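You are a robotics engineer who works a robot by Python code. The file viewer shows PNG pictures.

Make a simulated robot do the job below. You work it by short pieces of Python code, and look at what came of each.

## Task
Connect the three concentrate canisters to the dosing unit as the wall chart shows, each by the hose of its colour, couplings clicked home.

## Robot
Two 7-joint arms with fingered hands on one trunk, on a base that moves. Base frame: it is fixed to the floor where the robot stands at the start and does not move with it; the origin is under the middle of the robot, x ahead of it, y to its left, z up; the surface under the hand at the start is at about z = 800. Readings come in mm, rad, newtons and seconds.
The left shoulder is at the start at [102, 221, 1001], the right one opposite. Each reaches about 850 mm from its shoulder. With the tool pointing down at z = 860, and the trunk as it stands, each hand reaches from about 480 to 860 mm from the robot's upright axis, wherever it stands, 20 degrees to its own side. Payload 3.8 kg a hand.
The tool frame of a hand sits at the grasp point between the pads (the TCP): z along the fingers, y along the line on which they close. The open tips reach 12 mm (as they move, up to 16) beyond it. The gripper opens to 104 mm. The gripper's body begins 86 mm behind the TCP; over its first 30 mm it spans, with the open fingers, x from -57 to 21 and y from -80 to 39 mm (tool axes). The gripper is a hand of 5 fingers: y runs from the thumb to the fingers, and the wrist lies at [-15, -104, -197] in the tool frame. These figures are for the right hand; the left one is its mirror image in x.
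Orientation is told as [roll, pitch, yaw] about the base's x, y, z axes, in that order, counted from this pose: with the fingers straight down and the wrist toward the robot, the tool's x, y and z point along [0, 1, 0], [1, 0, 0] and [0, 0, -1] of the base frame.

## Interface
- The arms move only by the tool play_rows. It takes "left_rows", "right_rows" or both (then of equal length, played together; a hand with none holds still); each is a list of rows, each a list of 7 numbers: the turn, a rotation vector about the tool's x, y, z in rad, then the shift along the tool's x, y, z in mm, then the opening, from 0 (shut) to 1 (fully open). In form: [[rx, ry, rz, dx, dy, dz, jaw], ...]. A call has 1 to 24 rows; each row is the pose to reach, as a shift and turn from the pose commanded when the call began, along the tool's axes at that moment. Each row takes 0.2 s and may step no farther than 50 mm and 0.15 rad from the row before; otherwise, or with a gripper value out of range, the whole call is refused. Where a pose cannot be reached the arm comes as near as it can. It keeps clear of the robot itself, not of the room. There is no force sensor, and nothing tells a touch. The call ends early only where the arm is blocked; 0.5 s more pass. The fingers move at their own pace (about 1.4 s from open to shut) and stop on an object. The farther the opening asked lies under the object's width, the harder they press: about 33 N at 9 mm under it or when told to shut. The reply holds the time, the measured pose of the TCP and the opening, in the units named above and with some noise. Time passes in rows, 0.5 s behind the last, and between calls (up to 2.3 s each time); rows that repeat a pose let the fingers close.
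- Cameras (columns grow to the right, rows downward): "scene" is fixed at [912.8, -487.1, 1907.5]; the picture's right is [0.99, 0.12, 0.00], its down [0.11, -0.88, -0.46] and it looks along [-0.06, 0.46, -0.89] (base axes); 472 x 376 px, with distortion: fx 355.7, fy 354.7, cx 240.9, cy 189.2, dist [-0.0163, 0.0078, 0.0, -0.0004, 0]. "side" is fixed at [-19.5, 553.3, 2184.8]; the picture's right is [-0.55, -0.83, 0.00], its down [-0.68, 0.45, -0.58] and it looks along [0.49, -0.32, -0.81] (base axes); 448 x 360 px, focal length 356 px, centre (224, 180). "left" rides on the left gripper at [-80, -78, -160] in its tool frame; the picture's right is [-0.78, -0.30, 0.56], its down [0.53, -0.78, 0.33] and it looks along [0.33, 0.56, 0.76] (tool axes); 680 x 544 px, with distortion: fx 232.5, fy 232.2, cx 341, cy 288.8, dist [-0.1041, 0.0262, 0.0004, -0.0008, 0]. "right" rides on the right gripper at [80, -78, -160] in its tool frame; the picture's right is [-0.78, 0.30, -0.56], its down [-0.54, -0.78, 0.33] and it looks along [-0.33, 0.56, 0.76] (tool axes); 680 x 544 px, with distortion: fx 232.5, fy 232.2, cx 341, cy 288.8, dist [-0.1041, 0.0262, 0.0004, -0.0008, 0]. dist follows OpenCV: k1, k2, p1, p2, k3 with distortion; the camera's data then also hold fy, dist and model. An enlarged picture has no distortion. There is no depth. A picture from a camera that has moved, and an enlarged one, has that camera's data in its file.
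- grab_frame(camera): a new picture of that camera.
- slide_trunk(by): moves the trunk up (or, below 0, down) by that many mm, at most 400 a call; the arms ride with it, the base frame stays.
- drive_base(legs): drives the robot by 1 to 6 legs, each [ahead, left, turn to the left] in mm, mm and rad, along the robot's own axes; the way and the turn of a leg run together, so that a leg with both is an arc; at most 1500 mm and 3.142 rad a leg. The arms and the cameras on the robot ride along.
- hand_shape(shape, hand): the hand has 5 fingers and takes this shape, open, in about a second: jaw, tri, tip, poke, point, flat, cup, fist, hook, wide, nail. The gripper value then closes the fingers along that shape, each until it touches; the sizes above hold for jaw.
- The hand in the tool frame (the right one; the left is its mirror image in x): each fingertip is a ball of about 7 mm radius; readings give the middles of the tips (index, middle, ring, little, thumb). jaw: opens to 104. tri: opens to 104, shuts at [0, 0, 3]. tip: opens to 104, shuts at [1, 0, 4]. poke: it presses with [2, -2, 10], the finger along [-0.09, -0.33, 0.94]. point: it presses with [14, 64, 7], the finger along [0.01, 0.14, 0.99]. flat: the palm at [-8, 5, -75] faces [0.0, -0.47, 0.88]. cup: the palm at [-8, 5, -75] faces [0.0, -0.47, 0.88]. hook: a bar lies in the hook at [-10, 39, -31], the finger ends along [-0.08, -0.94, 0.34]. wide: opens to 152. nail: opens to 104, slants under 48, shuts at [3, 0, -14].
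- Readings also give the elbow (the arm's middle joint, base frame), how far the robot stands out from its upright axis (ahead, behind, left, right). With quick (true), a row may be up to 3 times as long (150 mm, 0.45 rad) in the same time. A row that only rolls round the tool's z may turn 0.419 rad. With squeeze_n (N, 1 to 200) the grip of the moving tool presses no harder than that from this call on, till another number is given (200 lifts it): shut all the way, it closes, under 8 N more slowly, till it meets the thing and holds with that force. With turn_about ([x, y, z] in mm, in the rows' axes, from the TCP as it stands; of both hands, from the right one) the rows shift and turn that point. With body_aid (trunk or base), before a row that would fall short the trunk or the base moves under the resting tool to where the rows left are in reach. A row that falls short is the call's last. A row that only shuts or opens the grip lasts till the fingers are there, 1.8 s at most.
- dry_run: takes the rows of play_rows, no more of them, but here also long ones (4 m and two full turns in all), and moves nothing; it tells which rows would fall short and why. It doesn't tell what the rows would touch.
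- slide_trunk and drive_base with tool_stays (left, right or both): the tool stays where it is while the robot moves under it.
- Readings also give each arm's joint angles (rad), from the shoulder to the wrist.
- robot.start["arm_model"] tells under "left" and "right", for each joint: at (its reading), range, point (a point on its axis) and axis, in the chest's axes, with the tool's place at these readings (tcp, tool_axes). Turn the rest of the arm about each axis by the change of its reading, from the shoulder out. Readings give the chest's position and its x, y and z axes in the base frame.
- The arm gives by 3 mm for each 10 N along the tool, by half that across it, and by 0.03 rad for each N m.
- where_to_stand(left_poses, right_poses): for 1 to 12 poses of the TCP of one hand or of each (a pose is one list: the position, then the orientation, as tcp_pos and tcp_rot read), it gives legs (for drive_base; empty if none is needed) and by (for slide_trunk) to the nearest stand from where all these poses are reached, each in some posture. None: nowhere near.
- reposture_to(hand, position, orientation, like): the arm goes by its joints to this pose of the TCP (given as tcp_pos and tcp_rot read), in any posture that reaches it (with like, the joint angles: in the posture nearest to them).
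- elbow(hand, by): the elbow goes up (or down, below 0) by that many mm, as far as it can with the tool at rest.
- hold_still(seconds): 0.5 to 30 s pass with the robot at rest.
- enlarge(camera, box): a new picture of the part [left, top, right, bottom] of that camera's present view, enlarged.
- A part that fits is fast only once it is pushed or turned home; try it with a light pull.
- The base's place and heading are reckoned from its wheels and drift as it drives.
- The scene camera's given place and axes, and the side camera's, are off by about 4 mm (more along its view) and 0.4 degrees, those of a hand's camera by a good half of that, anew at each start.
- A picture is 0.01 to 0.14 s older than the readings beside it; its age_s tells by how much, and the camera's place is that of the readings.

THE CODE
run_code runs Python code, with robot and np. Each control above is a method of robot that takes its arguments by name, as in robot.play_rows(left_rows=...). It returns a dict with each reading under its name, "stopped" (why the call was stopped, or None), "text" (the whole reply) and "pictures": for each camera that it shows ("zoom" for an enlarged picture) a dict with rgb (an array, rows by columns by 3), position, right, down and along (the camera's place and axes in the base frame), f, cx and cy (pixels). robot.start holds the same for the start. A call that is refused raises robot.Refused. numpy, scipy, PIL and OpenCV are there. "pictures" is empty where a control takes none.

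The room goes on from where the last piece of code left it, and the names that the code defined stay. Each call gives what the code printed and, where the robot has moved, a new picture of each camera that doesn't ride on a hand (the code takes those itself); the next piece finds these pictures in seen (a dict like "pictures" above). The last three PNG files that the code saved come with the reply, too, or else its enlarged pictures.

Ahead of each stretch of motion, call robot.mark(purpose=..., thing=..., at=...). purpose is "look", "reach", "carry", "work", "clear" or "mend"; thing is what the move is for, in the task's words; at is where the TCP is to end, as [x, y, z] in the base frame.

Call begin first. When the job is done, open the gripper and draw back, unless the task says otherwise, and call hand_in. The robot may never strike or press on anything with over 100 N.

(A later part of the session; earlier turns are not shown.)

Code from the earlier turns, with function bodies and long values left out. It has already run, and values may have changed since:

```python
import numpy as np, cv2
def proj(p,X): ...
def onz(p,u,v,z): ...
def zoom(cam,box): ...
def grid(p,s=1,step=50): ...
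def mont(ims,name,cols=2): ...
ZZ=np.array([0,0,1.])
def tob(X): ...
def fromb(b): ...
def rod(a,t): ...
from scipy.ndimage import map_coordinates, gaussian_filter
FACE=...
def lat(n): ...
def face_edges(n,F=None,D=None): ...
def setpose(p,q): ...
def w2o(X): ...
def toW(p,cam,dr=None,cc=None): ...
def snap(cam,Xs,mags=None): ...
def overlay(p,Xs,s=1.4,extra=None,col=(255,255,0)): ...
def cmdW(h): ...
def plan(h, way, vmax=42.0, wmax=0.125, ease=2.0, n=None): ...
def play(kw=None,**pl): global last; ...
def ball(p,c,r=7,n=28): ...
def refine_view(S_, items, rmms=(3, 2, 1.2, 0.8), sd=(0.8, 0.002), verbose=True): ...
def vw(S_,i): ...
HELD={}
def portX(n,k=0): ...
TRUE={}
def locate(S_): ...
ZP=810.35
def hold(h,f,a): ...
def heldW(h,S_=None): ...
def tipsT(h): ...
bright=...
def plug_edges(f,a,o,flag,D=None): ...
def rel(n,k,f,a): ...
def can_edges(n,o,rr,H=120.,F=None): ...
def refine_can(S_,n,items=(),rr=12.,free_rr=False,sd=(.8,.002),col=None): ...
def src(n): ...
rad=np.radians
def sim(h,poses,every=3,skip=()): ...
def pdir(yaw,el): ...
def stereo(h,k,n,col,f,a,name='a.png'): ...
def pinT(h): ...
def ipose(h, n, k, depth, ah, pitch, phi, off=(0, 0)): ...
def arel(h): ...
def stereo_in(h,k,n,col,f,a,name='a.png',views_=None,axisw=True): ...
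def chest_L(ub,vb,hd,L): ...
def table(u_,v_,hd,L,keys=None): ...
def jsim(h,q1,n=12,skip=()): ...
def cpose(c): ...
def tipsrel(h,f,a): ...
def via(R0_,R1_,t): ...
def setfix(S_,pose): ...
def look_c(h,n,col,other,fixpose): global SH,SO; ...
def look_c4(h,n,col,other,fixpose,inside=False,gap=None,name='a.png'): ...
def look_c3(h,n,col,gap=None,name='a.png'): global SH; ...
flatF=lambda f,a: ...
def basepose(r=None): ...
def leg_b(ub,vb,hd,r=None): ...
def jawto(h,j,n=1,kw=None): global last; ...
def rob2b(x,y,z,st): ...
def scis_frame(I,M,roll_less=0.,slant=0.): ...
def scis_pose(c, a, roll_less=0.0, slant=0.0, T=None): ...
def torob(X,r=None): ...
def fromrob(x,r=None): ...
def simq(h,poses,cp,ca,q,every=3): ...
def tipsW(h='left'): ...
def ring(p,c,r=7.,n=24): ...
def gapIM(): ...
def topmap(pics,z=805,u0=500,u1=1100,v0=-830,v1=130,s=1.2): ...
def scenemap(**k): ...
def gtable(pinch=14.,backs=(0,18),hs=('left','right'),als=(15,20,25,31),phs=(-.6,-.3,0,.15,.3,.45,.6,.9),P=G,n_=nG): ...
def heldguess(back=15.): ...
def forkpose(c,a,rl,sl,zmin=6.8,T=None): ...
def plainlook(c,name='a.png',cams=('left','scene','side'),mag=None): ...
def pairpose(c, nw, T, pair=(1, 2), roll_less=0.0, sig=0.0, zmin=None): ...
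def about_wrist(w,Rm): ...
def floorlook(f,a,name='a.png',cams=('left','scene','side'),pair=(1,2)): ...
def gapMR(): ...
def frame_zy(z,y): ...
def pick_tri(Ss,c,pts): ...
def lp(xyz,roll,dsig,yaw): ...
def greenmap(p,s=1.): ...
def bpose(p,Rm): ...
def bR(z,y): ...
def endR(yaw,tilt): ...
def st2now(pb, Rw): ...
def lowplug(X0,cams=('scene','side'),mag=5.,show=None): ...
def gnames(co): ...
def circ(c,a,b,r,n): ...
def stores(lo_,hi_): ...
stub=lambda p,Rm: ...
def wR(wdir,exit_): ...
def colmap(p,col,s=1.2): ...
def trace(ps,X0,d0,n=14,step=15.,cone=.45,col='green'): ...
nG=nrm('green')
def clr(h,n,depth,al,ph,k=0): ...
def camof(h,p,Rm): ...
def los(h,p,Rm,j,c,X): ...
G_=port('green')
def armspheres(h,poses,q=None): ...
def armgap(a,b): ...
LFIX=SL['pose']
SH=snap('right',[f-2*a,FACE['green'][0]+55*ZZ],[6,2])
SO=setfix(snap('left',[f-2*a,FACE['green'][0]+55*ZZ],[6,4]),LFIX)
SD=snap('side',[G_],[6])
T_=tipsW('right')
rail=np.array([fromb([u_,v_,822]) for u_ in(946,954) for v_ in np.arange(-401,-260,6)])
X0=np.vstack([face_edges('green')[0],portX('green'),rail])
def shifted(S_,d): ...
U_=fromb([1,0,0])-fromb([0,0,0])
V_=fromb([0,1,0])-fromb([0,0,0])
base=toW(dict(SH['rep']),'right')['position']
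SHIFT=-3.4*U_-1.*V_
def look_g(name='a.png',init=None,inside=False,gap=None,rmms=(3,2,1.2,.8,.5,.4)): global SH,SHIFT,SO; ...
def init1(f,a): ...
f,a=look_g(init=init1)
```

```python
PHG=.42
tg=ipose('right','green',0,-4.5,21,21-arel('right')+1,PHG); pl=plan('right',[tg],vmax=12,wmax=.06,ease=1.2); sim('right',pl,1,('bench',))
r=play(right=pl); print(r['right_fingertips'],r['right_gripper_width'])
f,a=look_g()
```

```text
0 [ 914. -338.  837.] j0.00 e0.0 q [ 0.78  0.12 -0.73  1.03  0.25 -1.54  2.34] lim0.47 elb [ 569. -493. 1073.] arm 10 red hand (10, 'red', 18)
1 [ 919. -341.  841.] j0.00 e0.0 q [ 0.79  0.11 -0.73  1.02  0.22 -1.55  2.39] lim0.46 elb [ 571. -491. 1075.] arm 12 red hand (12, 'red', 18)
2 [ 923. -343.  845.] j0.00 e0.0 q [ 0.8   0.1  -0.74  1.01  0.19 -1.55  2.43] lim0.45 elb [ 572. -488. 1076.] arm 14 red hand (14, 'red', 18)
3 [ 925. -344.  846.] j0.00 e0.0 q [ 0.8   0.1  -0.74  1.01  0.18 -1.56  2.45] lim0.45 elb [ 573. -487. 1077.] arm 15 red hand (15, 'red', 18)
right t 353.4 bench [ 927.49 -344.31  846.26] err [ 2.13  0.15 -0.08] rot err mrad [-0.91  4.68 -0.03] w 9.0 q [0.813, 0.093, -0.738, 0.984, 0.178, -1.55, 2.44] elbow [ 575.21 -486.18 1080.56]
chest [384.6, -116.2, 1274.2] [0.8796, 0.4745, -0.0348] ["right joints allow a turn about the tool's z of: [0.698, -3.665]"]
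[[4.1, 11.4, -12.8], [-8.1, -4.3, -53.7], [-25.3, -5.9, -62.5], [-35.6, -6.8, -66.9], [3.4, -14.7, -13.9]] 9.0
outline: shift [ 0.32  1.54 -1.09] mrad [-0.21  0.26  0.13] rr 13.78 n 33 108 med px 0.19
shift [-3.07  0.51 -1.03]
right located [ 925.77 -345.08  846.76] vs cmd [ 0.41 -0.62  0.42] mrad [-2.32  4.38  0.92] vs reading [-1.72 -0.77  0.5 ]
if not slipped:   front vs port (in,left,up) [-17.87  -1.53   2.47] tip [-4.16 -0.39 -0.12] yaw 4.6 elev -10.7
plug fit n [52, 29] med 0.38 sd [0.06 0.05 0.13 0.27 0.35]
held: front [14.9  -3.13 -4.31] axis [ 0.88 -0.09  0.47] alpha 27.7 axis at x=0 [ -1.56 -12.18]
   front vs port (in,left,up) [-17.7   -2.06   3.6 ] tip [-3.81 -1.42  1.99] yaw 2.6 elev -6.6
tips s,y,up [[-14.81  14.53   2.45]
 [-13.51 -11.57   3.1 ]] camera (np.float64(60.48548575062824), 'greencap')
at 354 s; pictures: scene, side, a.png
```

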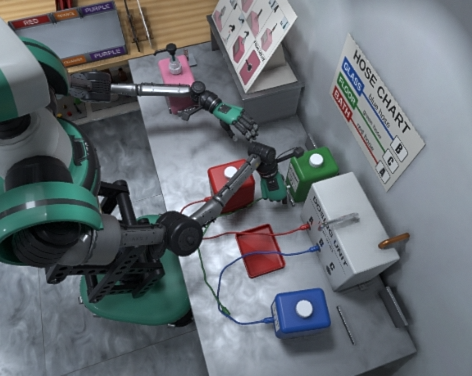

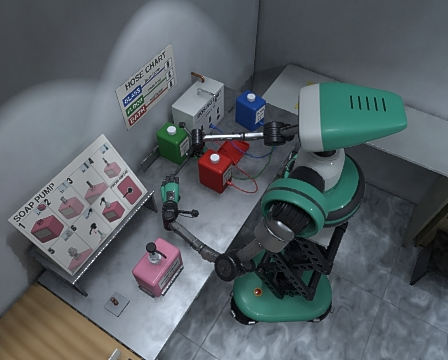

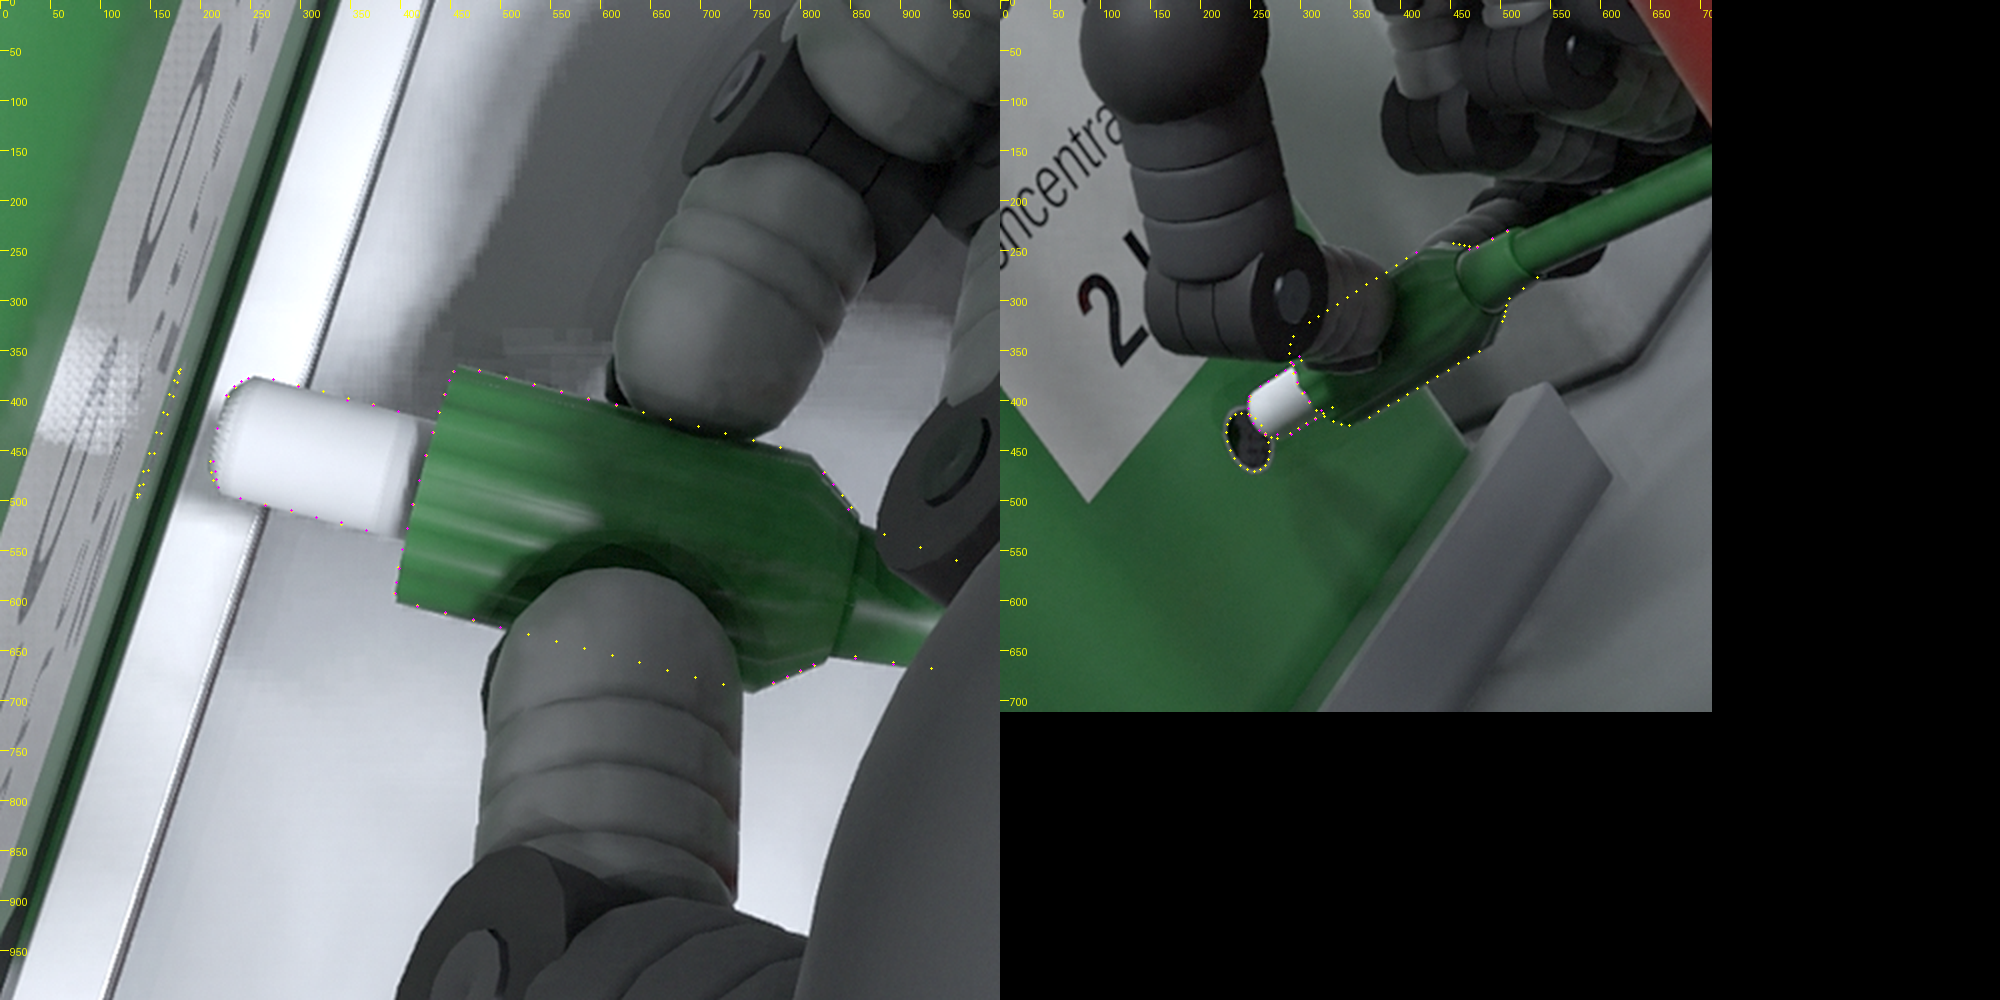

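```python
pT,RT=TRUE['right']; f1,a1=pT+RT@HELD['right'][0],RT@HELD['right'][1]; pinW=f1-14.2*a1; yW=RT[:,1]
def ppose(d):
    aa=rod(yW,rad(d))@a1; return pinW+14.2*aa,aa
sg=np.sign(ppose(1)[1][2]-a1[2])
u,v=proj(setpose(SO['full'],LFIX),f1); l,t=int(round(u-56)),int(round(v-45))
z=zoom('left',[l,t,l+113,t+90]); p=setpose(z,LFIX); mn=z['rgb'].astype(np.float32).min(2); ds=np.arange(-4,9,.5); sc=[]
for d in ds:
    ff,aa=ppose(sg*d); X,T_,B,K=plug_edges(ff,aa,p['position'],False); m=K==1
    i_=proj(p,X[m]+.45*B[m]); o_=proj(p,X[m]-.45*B[m]); sc.append((map_coordinates(mn,[i_[:,1],i_[:,0]],order=1)-map_coordinates(mn,[o_[:,1],o_[:,0]],order=1)).mean())
d=ds[int(np.argmax(sc))]; print('nose up by',d,np.round(sc))
if max(sc)>25:
    ff,aa=ppose(sg*d*1.2); hold('right',ff,aa); al=arel('right'); pi0=21.5-al
    robot.mark(purpose='work',thing='green hose coupling into the green canister',at=[float(a_) for a_ in w2o(ipose('right','green',0,14,22,0,PHG)[0])])
    pl=[ipose('right','green',0,dd,21.5,pi_,PHG) for dd,pi_ in((-3.3,pi0),(-2,pi0),(0.3,pi0),(2.5,pi0),(4.2,pi0*.5),(5.5,0))]
    r=play(right=pl); print(r['right_fingertips'],r['right_gripper_width'],pi0)
    f,a=look_g(inside=True)
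```

```text
nose up by 0.5 [ 1.  3.  5.  8. 12. 21. 38. 54. 64. 66. 61. 49. 36. 28. 25. 24. 23. 22. 20. 18. 18. 16. 15. 13. 12. 12.]
held: front [14.97 -3.13 -4.44] axis [ 0.89 -0.09  0.46] alpha 27.1 axis at x=0 [ -1.56 -12.15]
right t 358.4 bench [ 936.02 -340.07  840.96] err [ 0.99  2.13 -0.68] rot err mrad [-1.56 -4.68 -7.29] w 9.6 q [0.829, 0.07, -0.731, 0.92, 0.173, -1.494, 2.445] elbow [ 579.18 -476.99 1083.26]
chest [384.1, -116.4, 1274.2] [0.8796, 0.4744, -0.0343] ["right joints allow a turn about the tool's z of: [0.524, -3.491]"]
[[3.2, 10.6, -12.4], [-8.1, -4.3, -53.7], [-25.3, -5.9, -62.5], [-35.6, -6.8, -66.9], [1.9, -14.4, -15.2]] 9.6 -5.748268095514632
outline: shift [ 0.56 -1.67  2.25] mrad [ 0.08 -0.06  0.37] rr 13.80 n 34 34 med px 0.07
shift [-2.51 -1.18  1.22]
right located [ 934.57 -341.92  841.42] vs cmd [-0.45  0.28 -0.22] mrad [-0.6 -3.  -5.9] vs reading [-1.45 -1.85  0.46]
if not slipped:   front vs port (in,left,up) [-9.06  0.77 -1.42] tip [ 4.87  1.26 -2.65] yaw 2.0 elev -5.0
plug fit n [39, 12] med 0.34 sd [0.09 0.07 0.3  0.28 0.82]
held: front [14.43 -2.89 -6.31] axis [ 0.93 -0.1   0.36] alpha 20.9 axis at x=0 [ -1.37 -11.85]
   front vs port (in,left,up) [-10.27   0.03  -0.07] tip [ 3.73 -0.05  0.11] yaw -0.3 elev 0.7
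tips s,y,up [[-13.92  13.49   1.65]
 [-13.69 -11.51   3.79]] camera (np.float64(53.498868030862425), 'greencap')
at 358 s; pictures: scene, side, a.png
```

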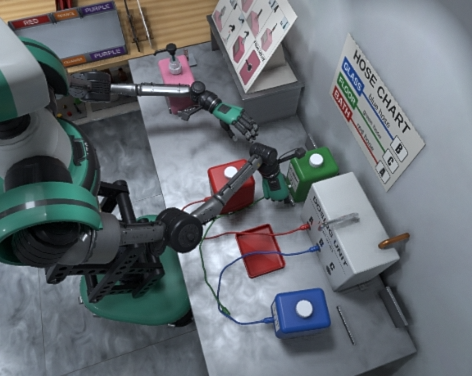

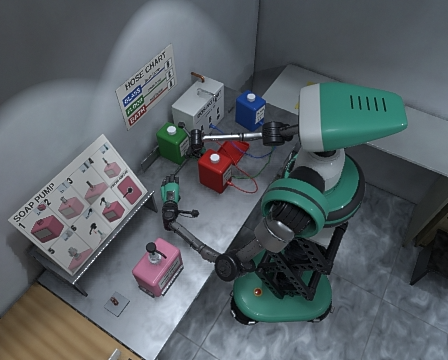

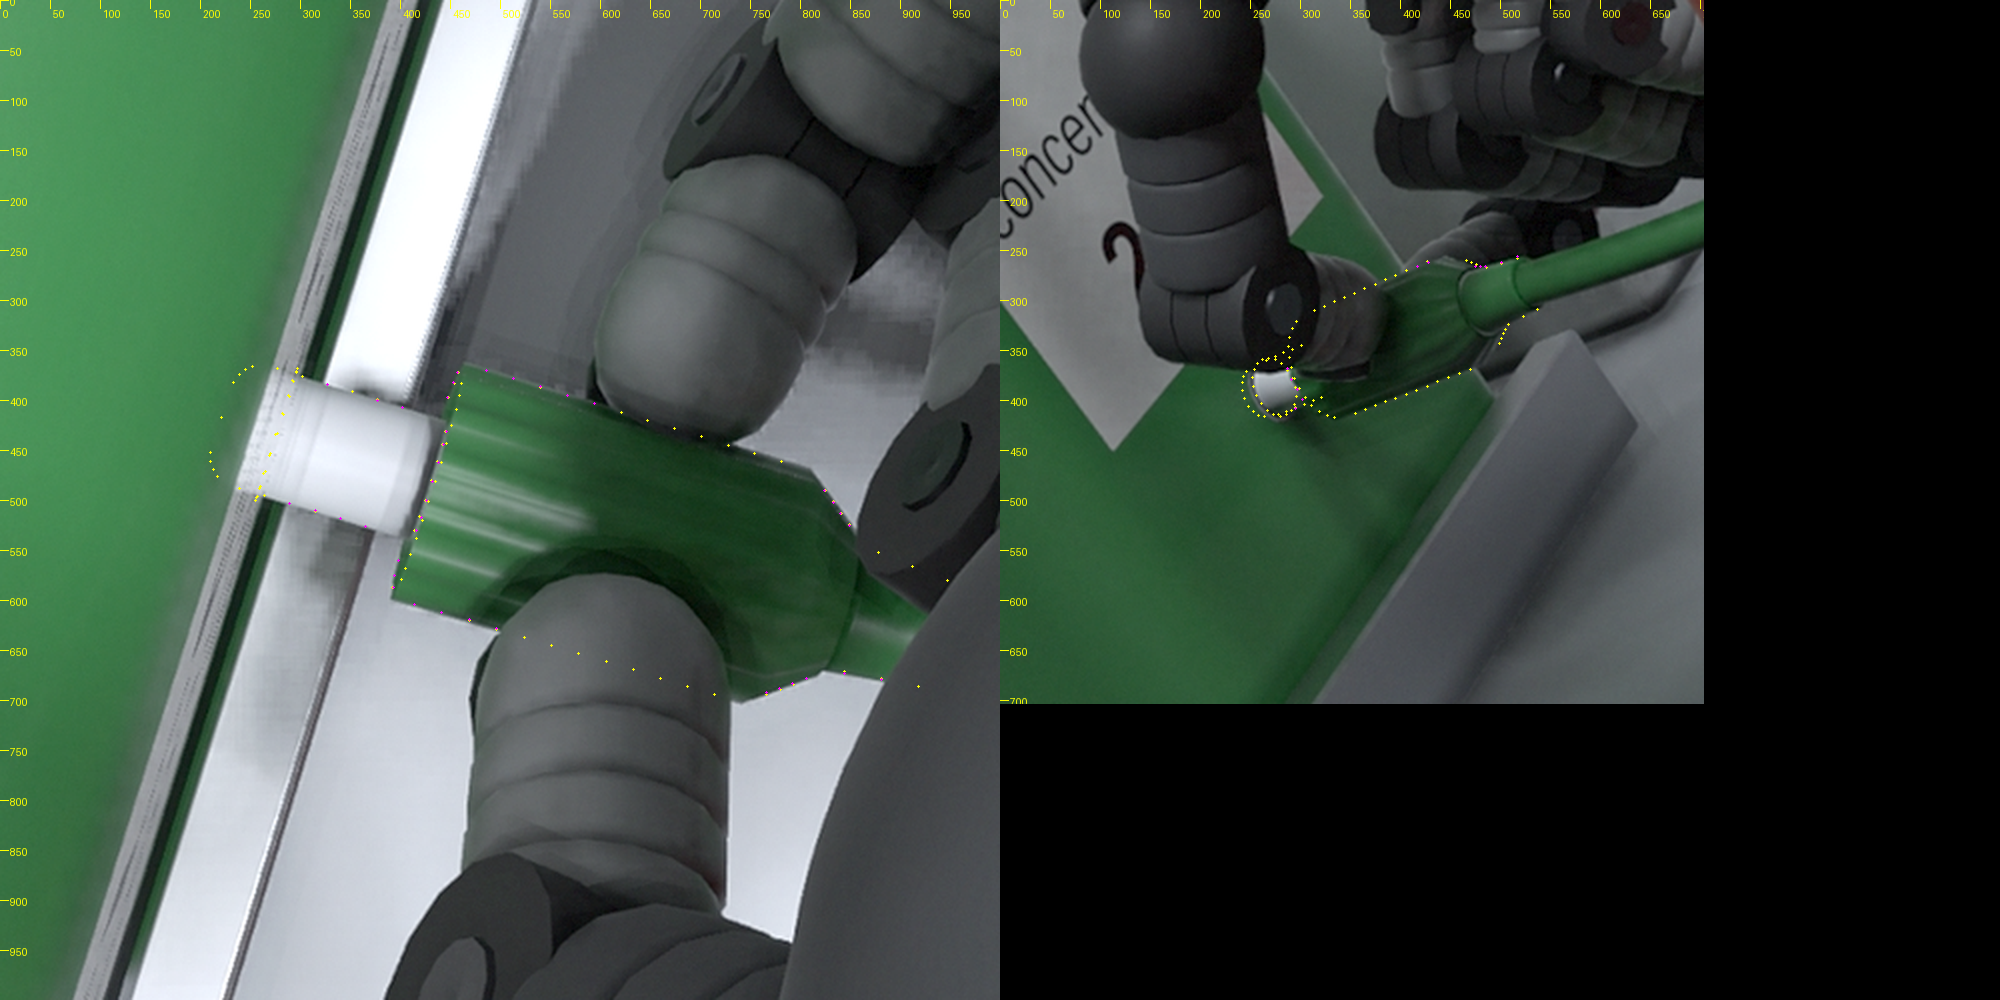

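```python
pT,RT=cmdW('right'); T_=tipsT('right'); pinW=(T_[0]+T_[4])/2; yW=RT[:,1]; upG=np.cross(nG,yW); upG*=np.sign(upG[2])
def tilt(d):
    Rr_=rod(yW,rad(d))
    return (pinW+Rr_@(pT-pinW),Rr_@RT)
sg=1 if tob(camof('right',*tilt(1)))[0]<tob(camof('right',pT,RT))[0] else -1
pl=[(tilt(sg*d)[0]+dn*nG+du*upG,tilt(sg*d)[1],0.) for d,dn,du in((1.5,.5,-.2),(3.2,1.2,-.5))]; sim('right',pl,1,('bench',))
r=play(right=pl)
p0,Rc=cmdW('right')
r=play(dict(squeeze_n=22),right=[(p0+d*nG+du*upG,Rc,0.) for d,du in((0,0),(2,-.2),(5,-.4),(8,-.6),(10.5,-.8),(12.5,-.9))]); print(r['right_fingertips'])
f,a=look_g(inside=True)
```

```text
0 [ 935. -342.  841.] j0.00 e0.0 q [ 0.81  0.08 -0.74  0.96  0.16 -1.49  2.47] lim0.48 elb [ 574. -481. 1079.] arm 15 red hand (15, 'green', 5)
1 [ 937. -342.  841.] j0.00 e0.0 q [ 0.8   0.08 -0.74  0.97  0.14 -1.48  2.5 ] lim0.49 elb [ 572. -482. 1076.] arm 11 red hand (14, 'green', 5)
right t 359.3 bench [ 938.78 -341.    840.26] err [ 2.25  0.85 -0.84] rot err mrad [ 1.11 -1.12  0.96] w 9.1 q [0.801, 0.08, -0.74, 0.963, 0.138, -1.477, 2.499] elbow [ 573.89 -477.99 1078.76]
chest [384.2, -116.4, 1274.2] [0.8796, 0.4744, -0.0344] ["right joints allow a turn about the tool's z of: [0.698, -3.665]"]
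right t 360.8 bench [ 946.63 -340.18  838.76] err [-2.4   1.3  -1.52] rot err mrad [ 1.11 -1.12  0.96] w 8.3 q [0.836, 0.054, -0.737, 0.88, 0.138, -1.44, 2.487] elbow [ 576.3  -472.71 1085.06]
chest [381.0, -117.1, 1274.1] [0.8797, 0.4744, -0.0327] ["right joints allow a turn about the tool's z of: [0.524, -3.491]"]
[[2.9, 11.3, -13.1], [-8.4, -2.9, -57.9], [-25.4, -3.6, -65.4], [-36.9, -5.8, -70.2], [0.1, -13.6, -14.9]]
outline: shift [-0.08  0.52 -1.56] mrad [-0.08 -0.05  0.29] rr 13.80 n 37 37 med px 0.07
shift [-2.59 -0.67 -0.35]
right located [ 942.73 -340.9   840.27] vs cmd [-6.3   0.59 -0.01] mrad [ 3.24 -0.22  1.98] vs reading [-3.9  -0.72  1.51]
if not slipped:   front vs port (in,left,up) [-2.75  0.84 -0.66] tip [11.21  0.48  0.23] yaw -1.5 elev 3.6
plug fit n [32, 4] med 0.30 sd [0.08 0.07 0.35 0.4  0.69]
held: front [12.23 -2.41 -8.23] axis [ 0.93 -0.1   0.36] alpha 21.1 axis at x=0 [ -1.13 -12.96]
   front vs port (in,left,up) [-5.59  0.32 -0.01] tip [ 8.38 -0.03  0.85] yaw -1.4 elev 3.5
tips s,y,up [[-11.74  13.71   1.17]
 [-12.56 -11.19   1.84]] camera (np.float64(55.02948682756502), 'greencap')
at 361 s; pictures: scene, side, a.png
```

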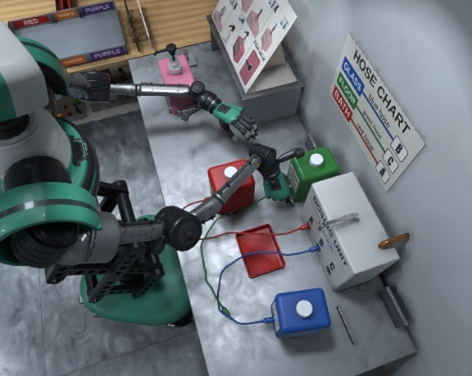

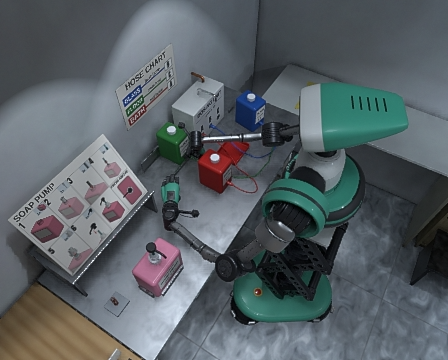

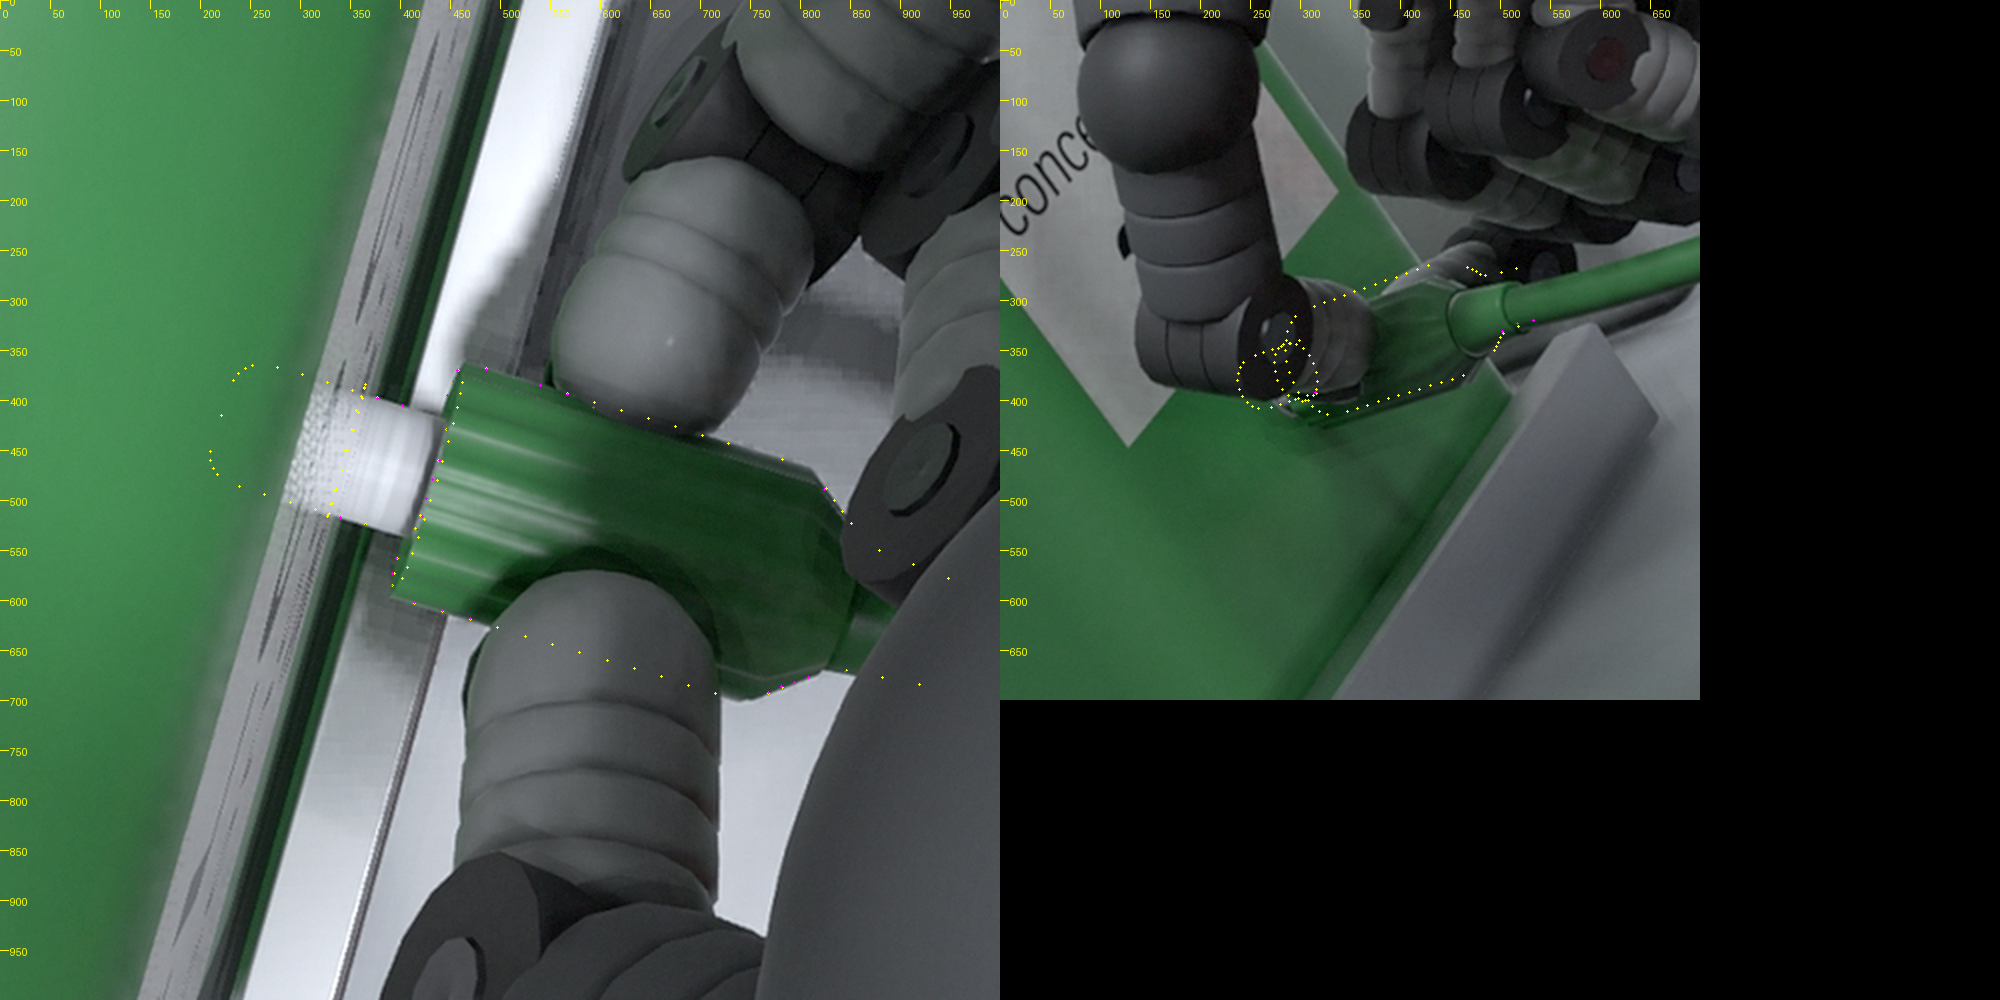

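```python
p0,Rc=cmdW('right')
r=play(dict(squeeze_n=32),right=[(p0+d*nG+dz*upG+dl*lat('green'),Rc,0.) for d,dz,dl in((0.5,.8,-.3),(3.5,1.1,-.5),(7,1.1,-.5),(10,1.1,-.5))]); print(r['right_fingertips'])
Sx=snap('left',[FACE['green'][0]+55*ZZ],[4]); refine_view(Sx,[(0,'green')],sd=(2,.003)); LFIX=Sx['pose']
f,a=look_g(inside=True,gap=.5)
```

```text
right t 361.8 bench [ 952.88 -338.52  839.66] err [ 0.15  3.32 -1.61] rot err mrad [0.24 2.52 0.6 ] w 7.4 q [0.867, 0.031, -0.731, 0.812, 0.141, -1.414, 2.471] elbow [ 585.75 -464.27 1090.86]
chest [381.1, -116.2, 1273.2] [0.8797, 0.4745, -0.0318] ["right joints allow a turn about the tool's z of: [0.349, -3.316]"]
[[2.9, 11.3, -13.1], [-8.4, -2.9, -57.9], [-25.4, -3.6, -65.4], [-36.9, -5.8, -70.2], [-2.2, -13.3, -14.8]]
left view shift [-3.33  4.24  1.35] mrad [ 0.41  0.54 -0.41] n 37 med px 0.10
outline: shift [-1.01 -0.46  0.42] mrad [0.04 0.01 0.43] rr 13.80 n 63 63 med px 0.09
shift [-3.59 -1.15  0.07]
right located [ 949.07 -340.95  840.62] vs cmd [-3.66  0.89 -0.64] mrad [-0.13  2.86  1.06] vs reading [-3.81 -2.43  0.96]
if not slipped:   front vs port (in,left,up) [0.78 0.28 0.33] tip [14.76 -0.06  1.14] yaw -1.4 elev 3.3
plug fit n [13, 5] med 0.19 sd [0.24 0.19 0.61 0.71 1.4 ]
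held: front [10.89 -1.9  -8.74] axis [ 0.92 -0.11  0.38] alpha 22.4 axis at x=0 [ -0.57 -13.27]
   front vs port (in,left,up) [-0.69 -0.03  0.09] tip [13.3  -0.03  0.67] yaw -0.0 elev 2.4
tips s,y,up [[-10.47  13.2    0.95]
 [-13.05 -11.4    0.56]] camera (np.float64(51.749622722174394), 'greencap')
at 362 s; pictures: scene, side, a.png
```

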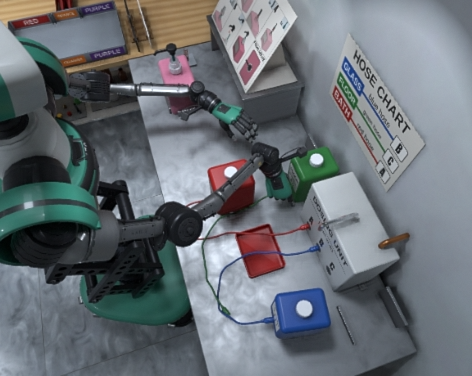

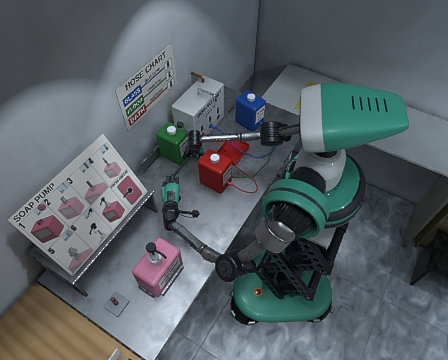

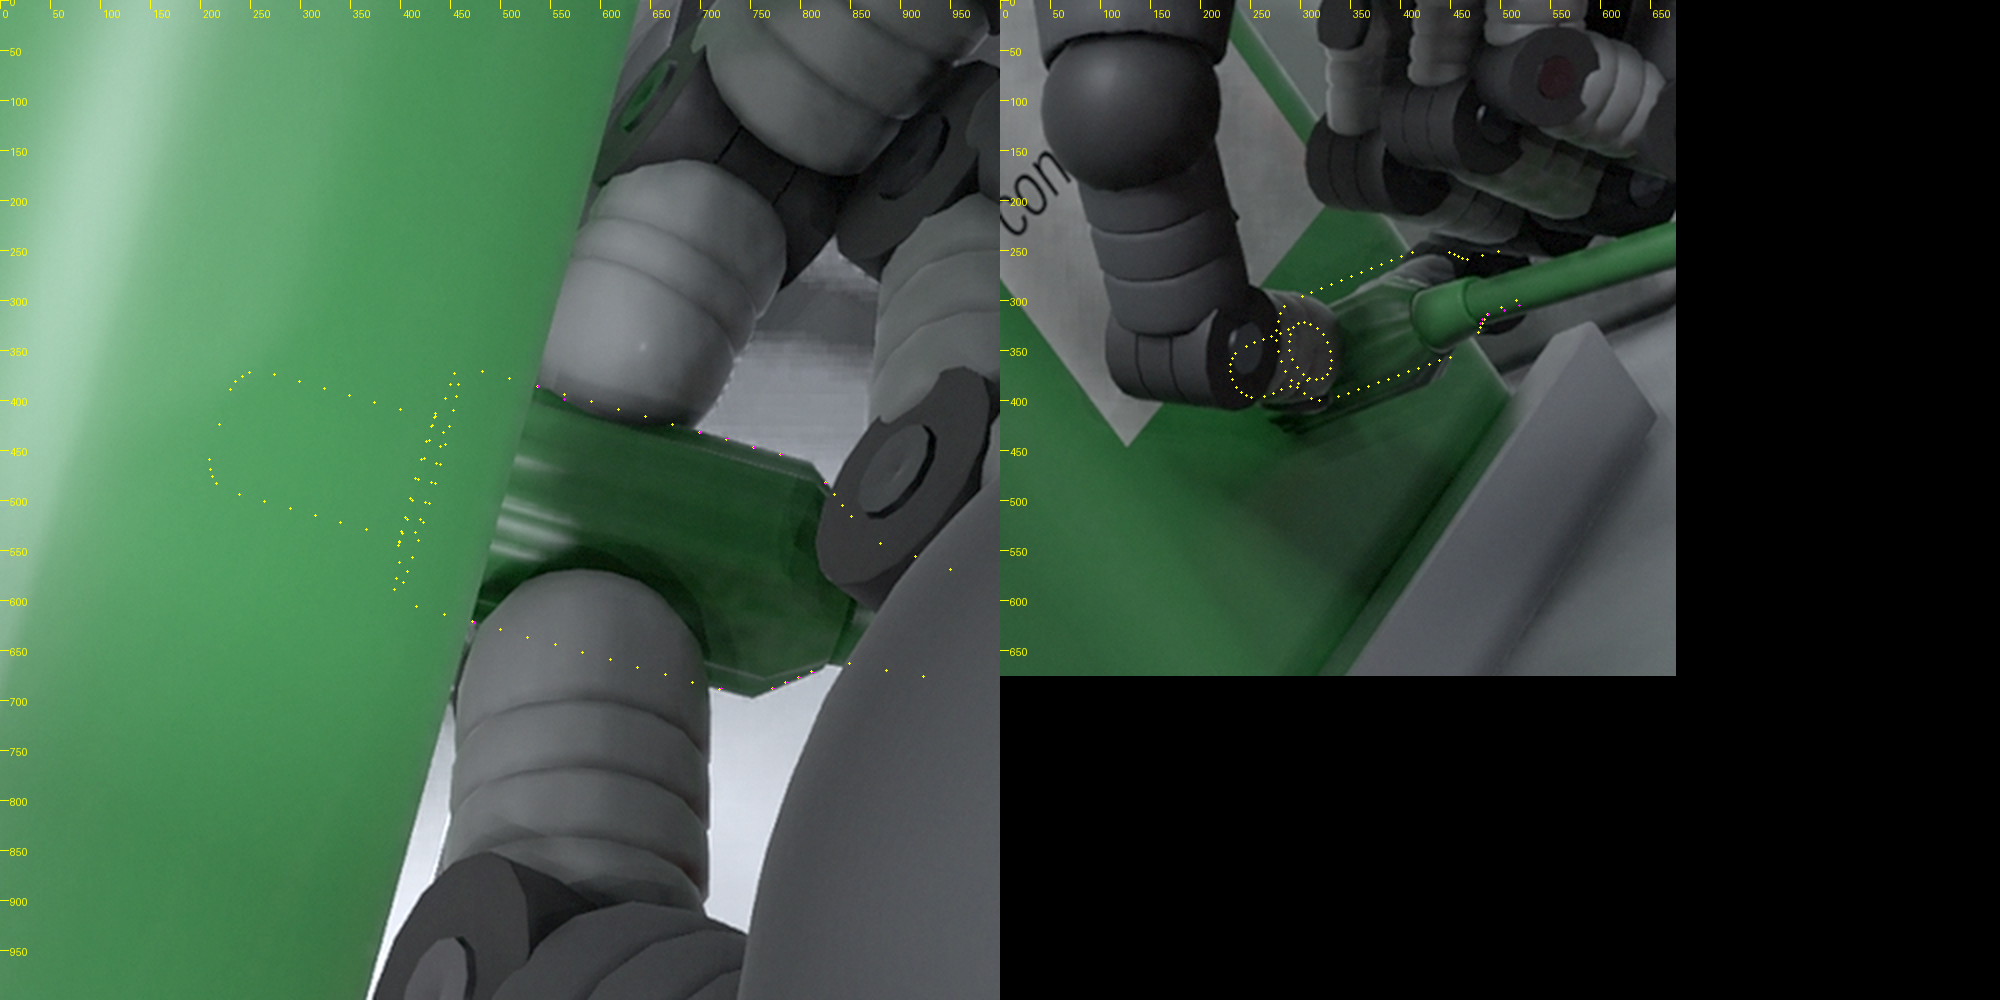

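```python
p0,Rc=cmdW('right')
robot.mark(purpose='work',thing='light pull on the green coupling at the green canister',at=[float(a_) for a_ in w2o(p0-7*nG)])
r=play(right=[(p0-d*nG,Rc,0.) for d in(5,10,14,17)]); print(r['right_fingertips'])
Sx=snap('left',[FACE['green'][0]+55*ZZ],[3]); refine_view(Sx,[(0,'green')],rmms=(5,3,2,1.2,.8),sd=(2,.003)); LFIX=Sx['pose']
SHIFT=-1.*U_-1.*V_
f,a=look_g(inside=True,gap=.5)
mont([overlay(bright(vw(Sx,0),1.8),face_edges('green')[0],1.3),overlay(bright(vw(SH,-1),1.3),can_edges('green',SH['pose']['position'],13.8)[0],1.3)],'b.png')
```

```text
right t 362.9 bench [ 948.86 -341.31  839.66] err [16.79 -0.36 -0.96] rot err mrad [ 0.   -3.97  3.91] w 6.0 q [0.827, 0.061, -0.73, 0.906, 0.133, -1.449, 2.482] elbow [ 579.61 -473.89 1084.96]
chest [384.9, -113.6, 1273.9] [0.8795, 0.4746, -0.0364] ["right joints allow a turn about the tool's z of: [0.698, -3.665]"]
[[4.5, 9.9, -12.9], [-8.4, -2.9, -57.9], [-25.4, -3.6, -65.4], [-36.9, -5.8, -70.2], [2.1, -14.3, -13.9]]
left view shift [-1.36 -2.44  1.06] mrad [1.34 1.06 0.52] n 62 med px 0.05
outline: shift [-1.88  0.58  0.55] mrad [-0.13  0.06  1.75] rr 13.80 n 62 62 med px 0.12
shift [-2.87 -0.43  0.55]
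right located [ 946.16 -341.14  840.82] vs cmd [14.09 -0.19  0.2 ] mrad [-1.15 -6.07  1.54] vs reading [-2.7   0.17  1.16]
if not slipped:   front vs port (in,left,up) [-3.66 -0.19  0.33] tip [10.32 -0.17  0.99] yaw 0.1 elev 2.7
plug fit n [20, 7] med 0.35 sd [0.18 0.14 0.66 0.5  1.26]
held: front [13.34 -2.18 -6.95] axis [ 0.9  -0.05  0.43] alpha 25.8 axis at x=0 [ -1.46 -13.41]
   front vs port (in,left,up) [-0.67  0.06 -0.2 ] tip [13.31 -0.41 -0.61] yaw -1.9 elev -1.7
tips s,y,up [[-11.13  12.08   1.5 ]
 [-12.54 -12.12   1.36]] camera (np.float64(54.070677447430924), 'greencap')
at 363 s; pictures: scene, side, a.png, b.png
```

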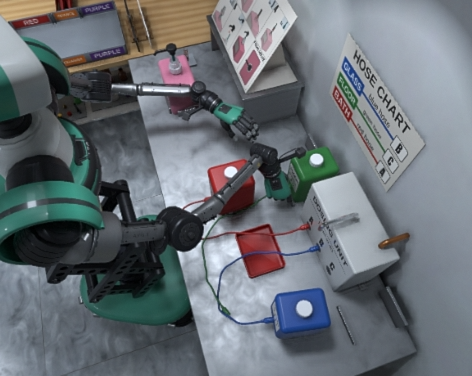

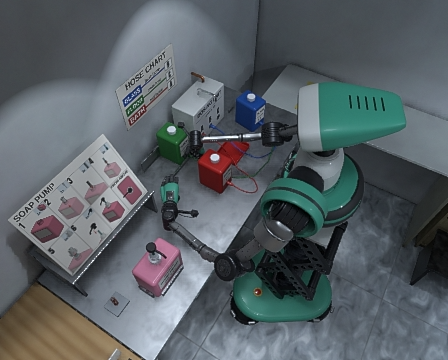

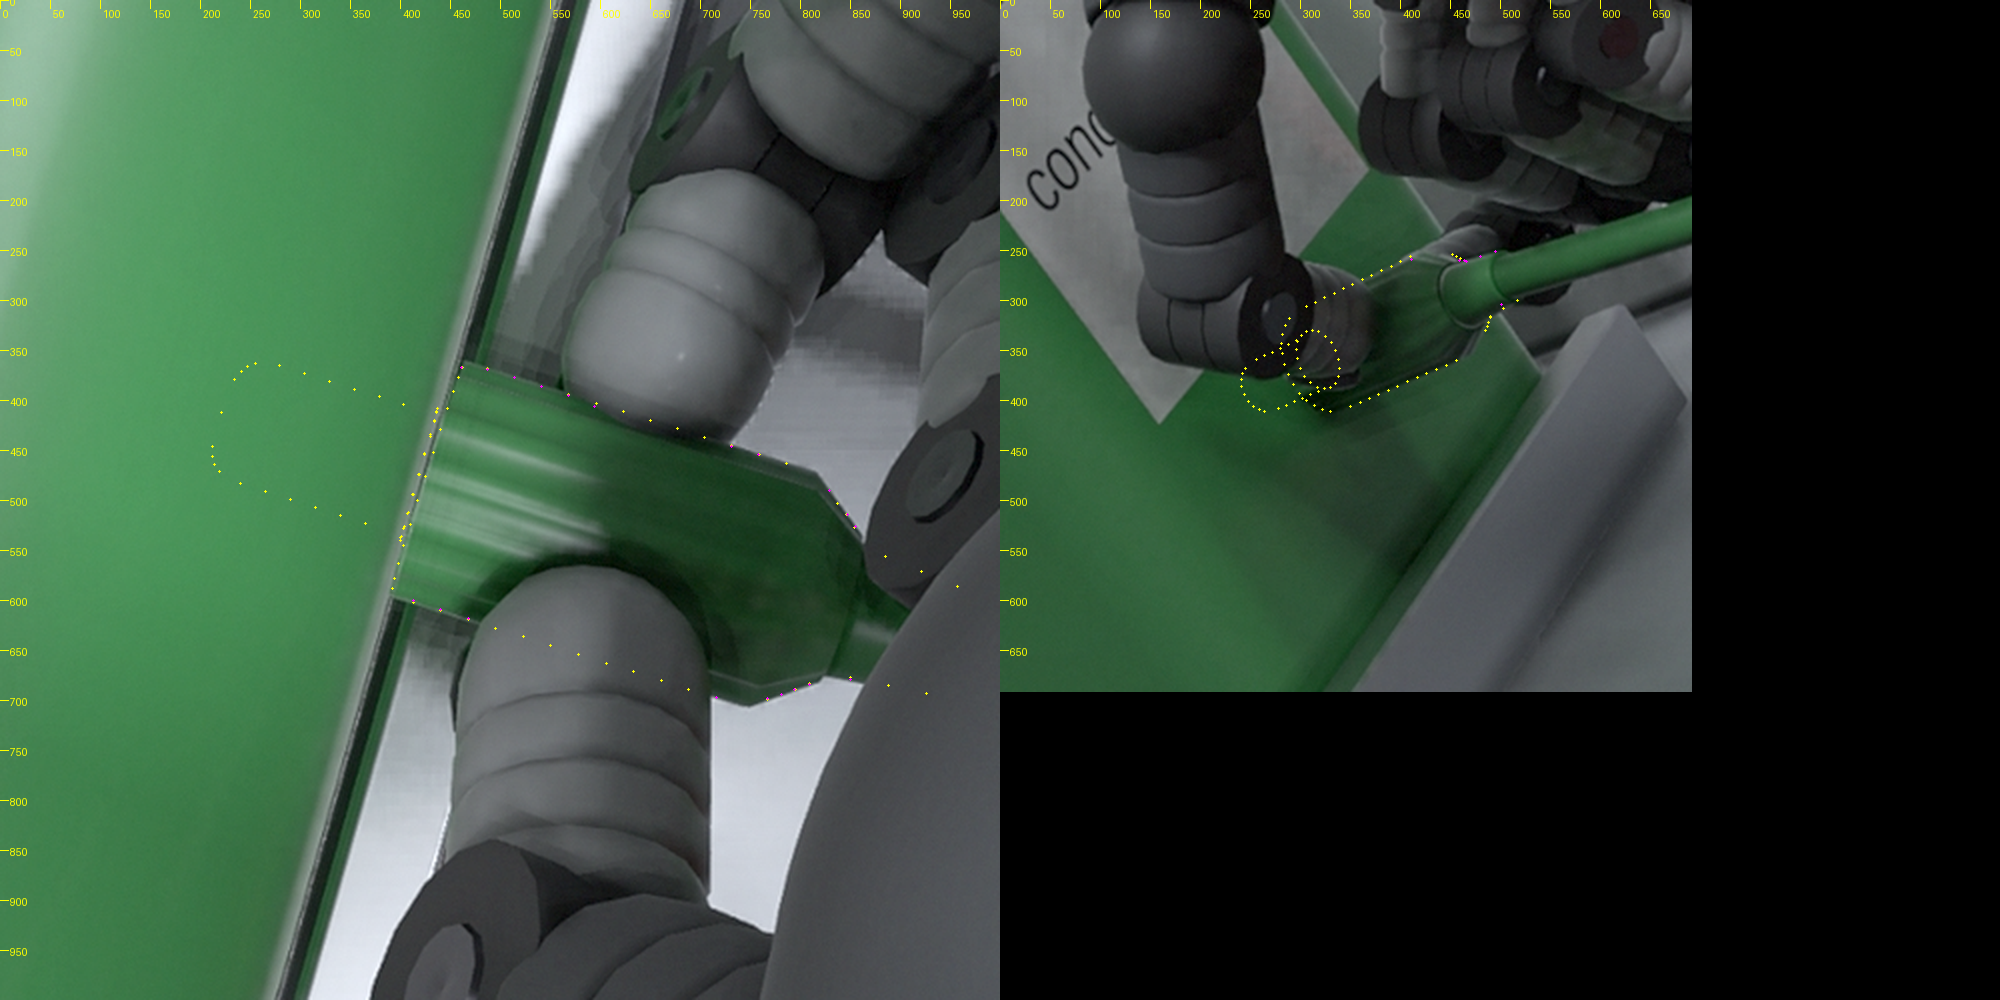

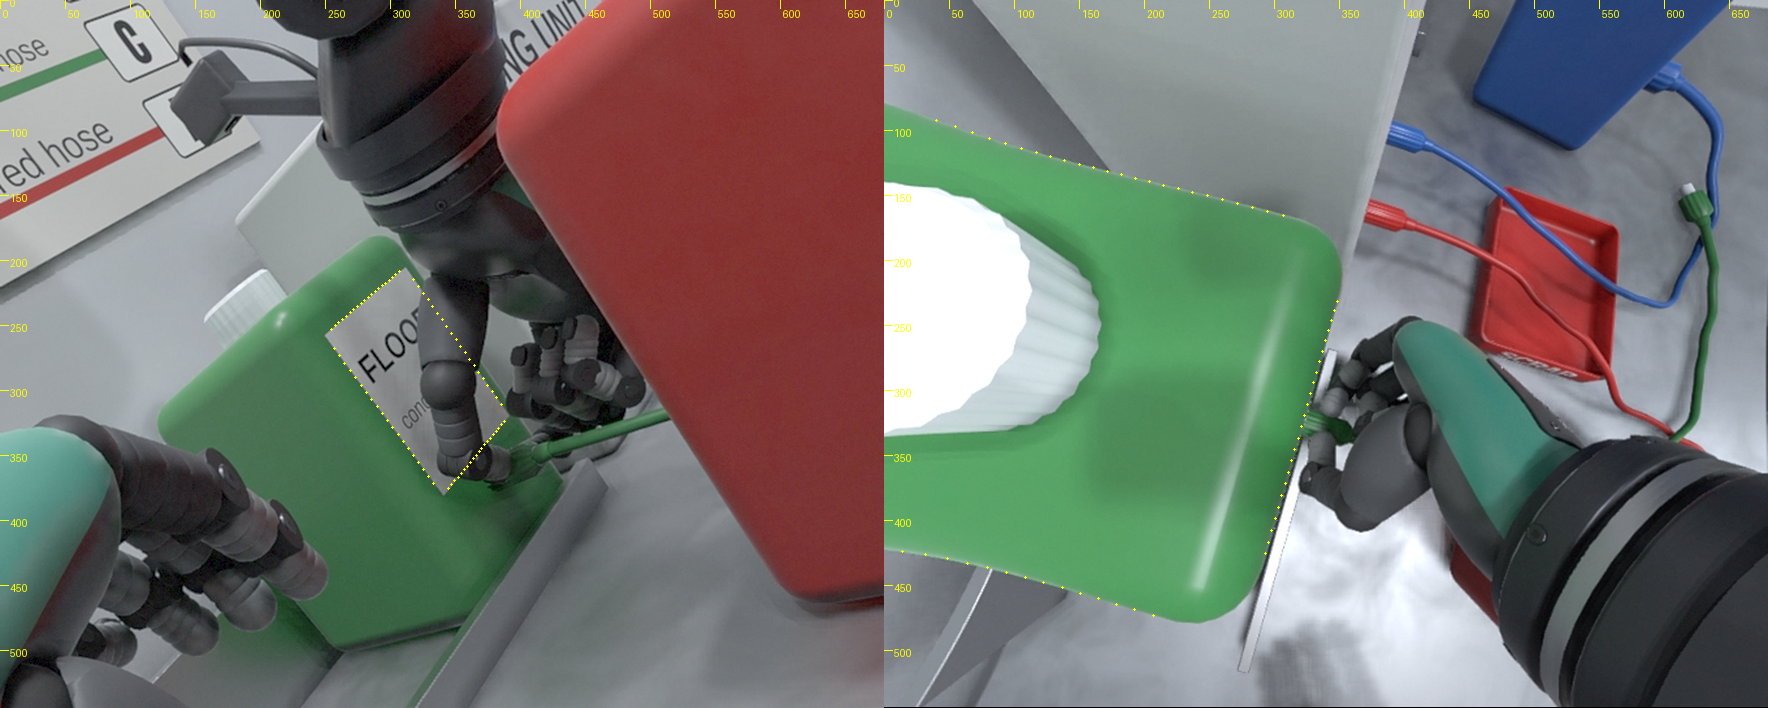

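```python
SS=snap('scene',[fromb([640,-635,810]),fromb([680,-560,810]),fromb([700,-420,830])],[6,3.2,3]); SD=snap('side',[fromb([640,-620,810]),fromb([640,-450,830])],[6,4]); SH=snap('right',[fromb([640,-635,810]),fromb([680,-530,810])],[6,2])
SH=shifted(SH,SHIFT)
print(tob(onz(vw(SS,0),236,188,ZP)))
mont([grid(bright(vw(SS,0),1.2),1.7),grid(bright(vw(SS,1),1.2),1.7),grid(bright(vw(SD,1),1.3),1.8),grid(bright(vw(SH,1),1.3),1.18)],'a.png')
scenemap().save('b.png')
```

```text
[ 638.51 -635.38  810.35]
at 363 s; pictures: a.png, b.png
```

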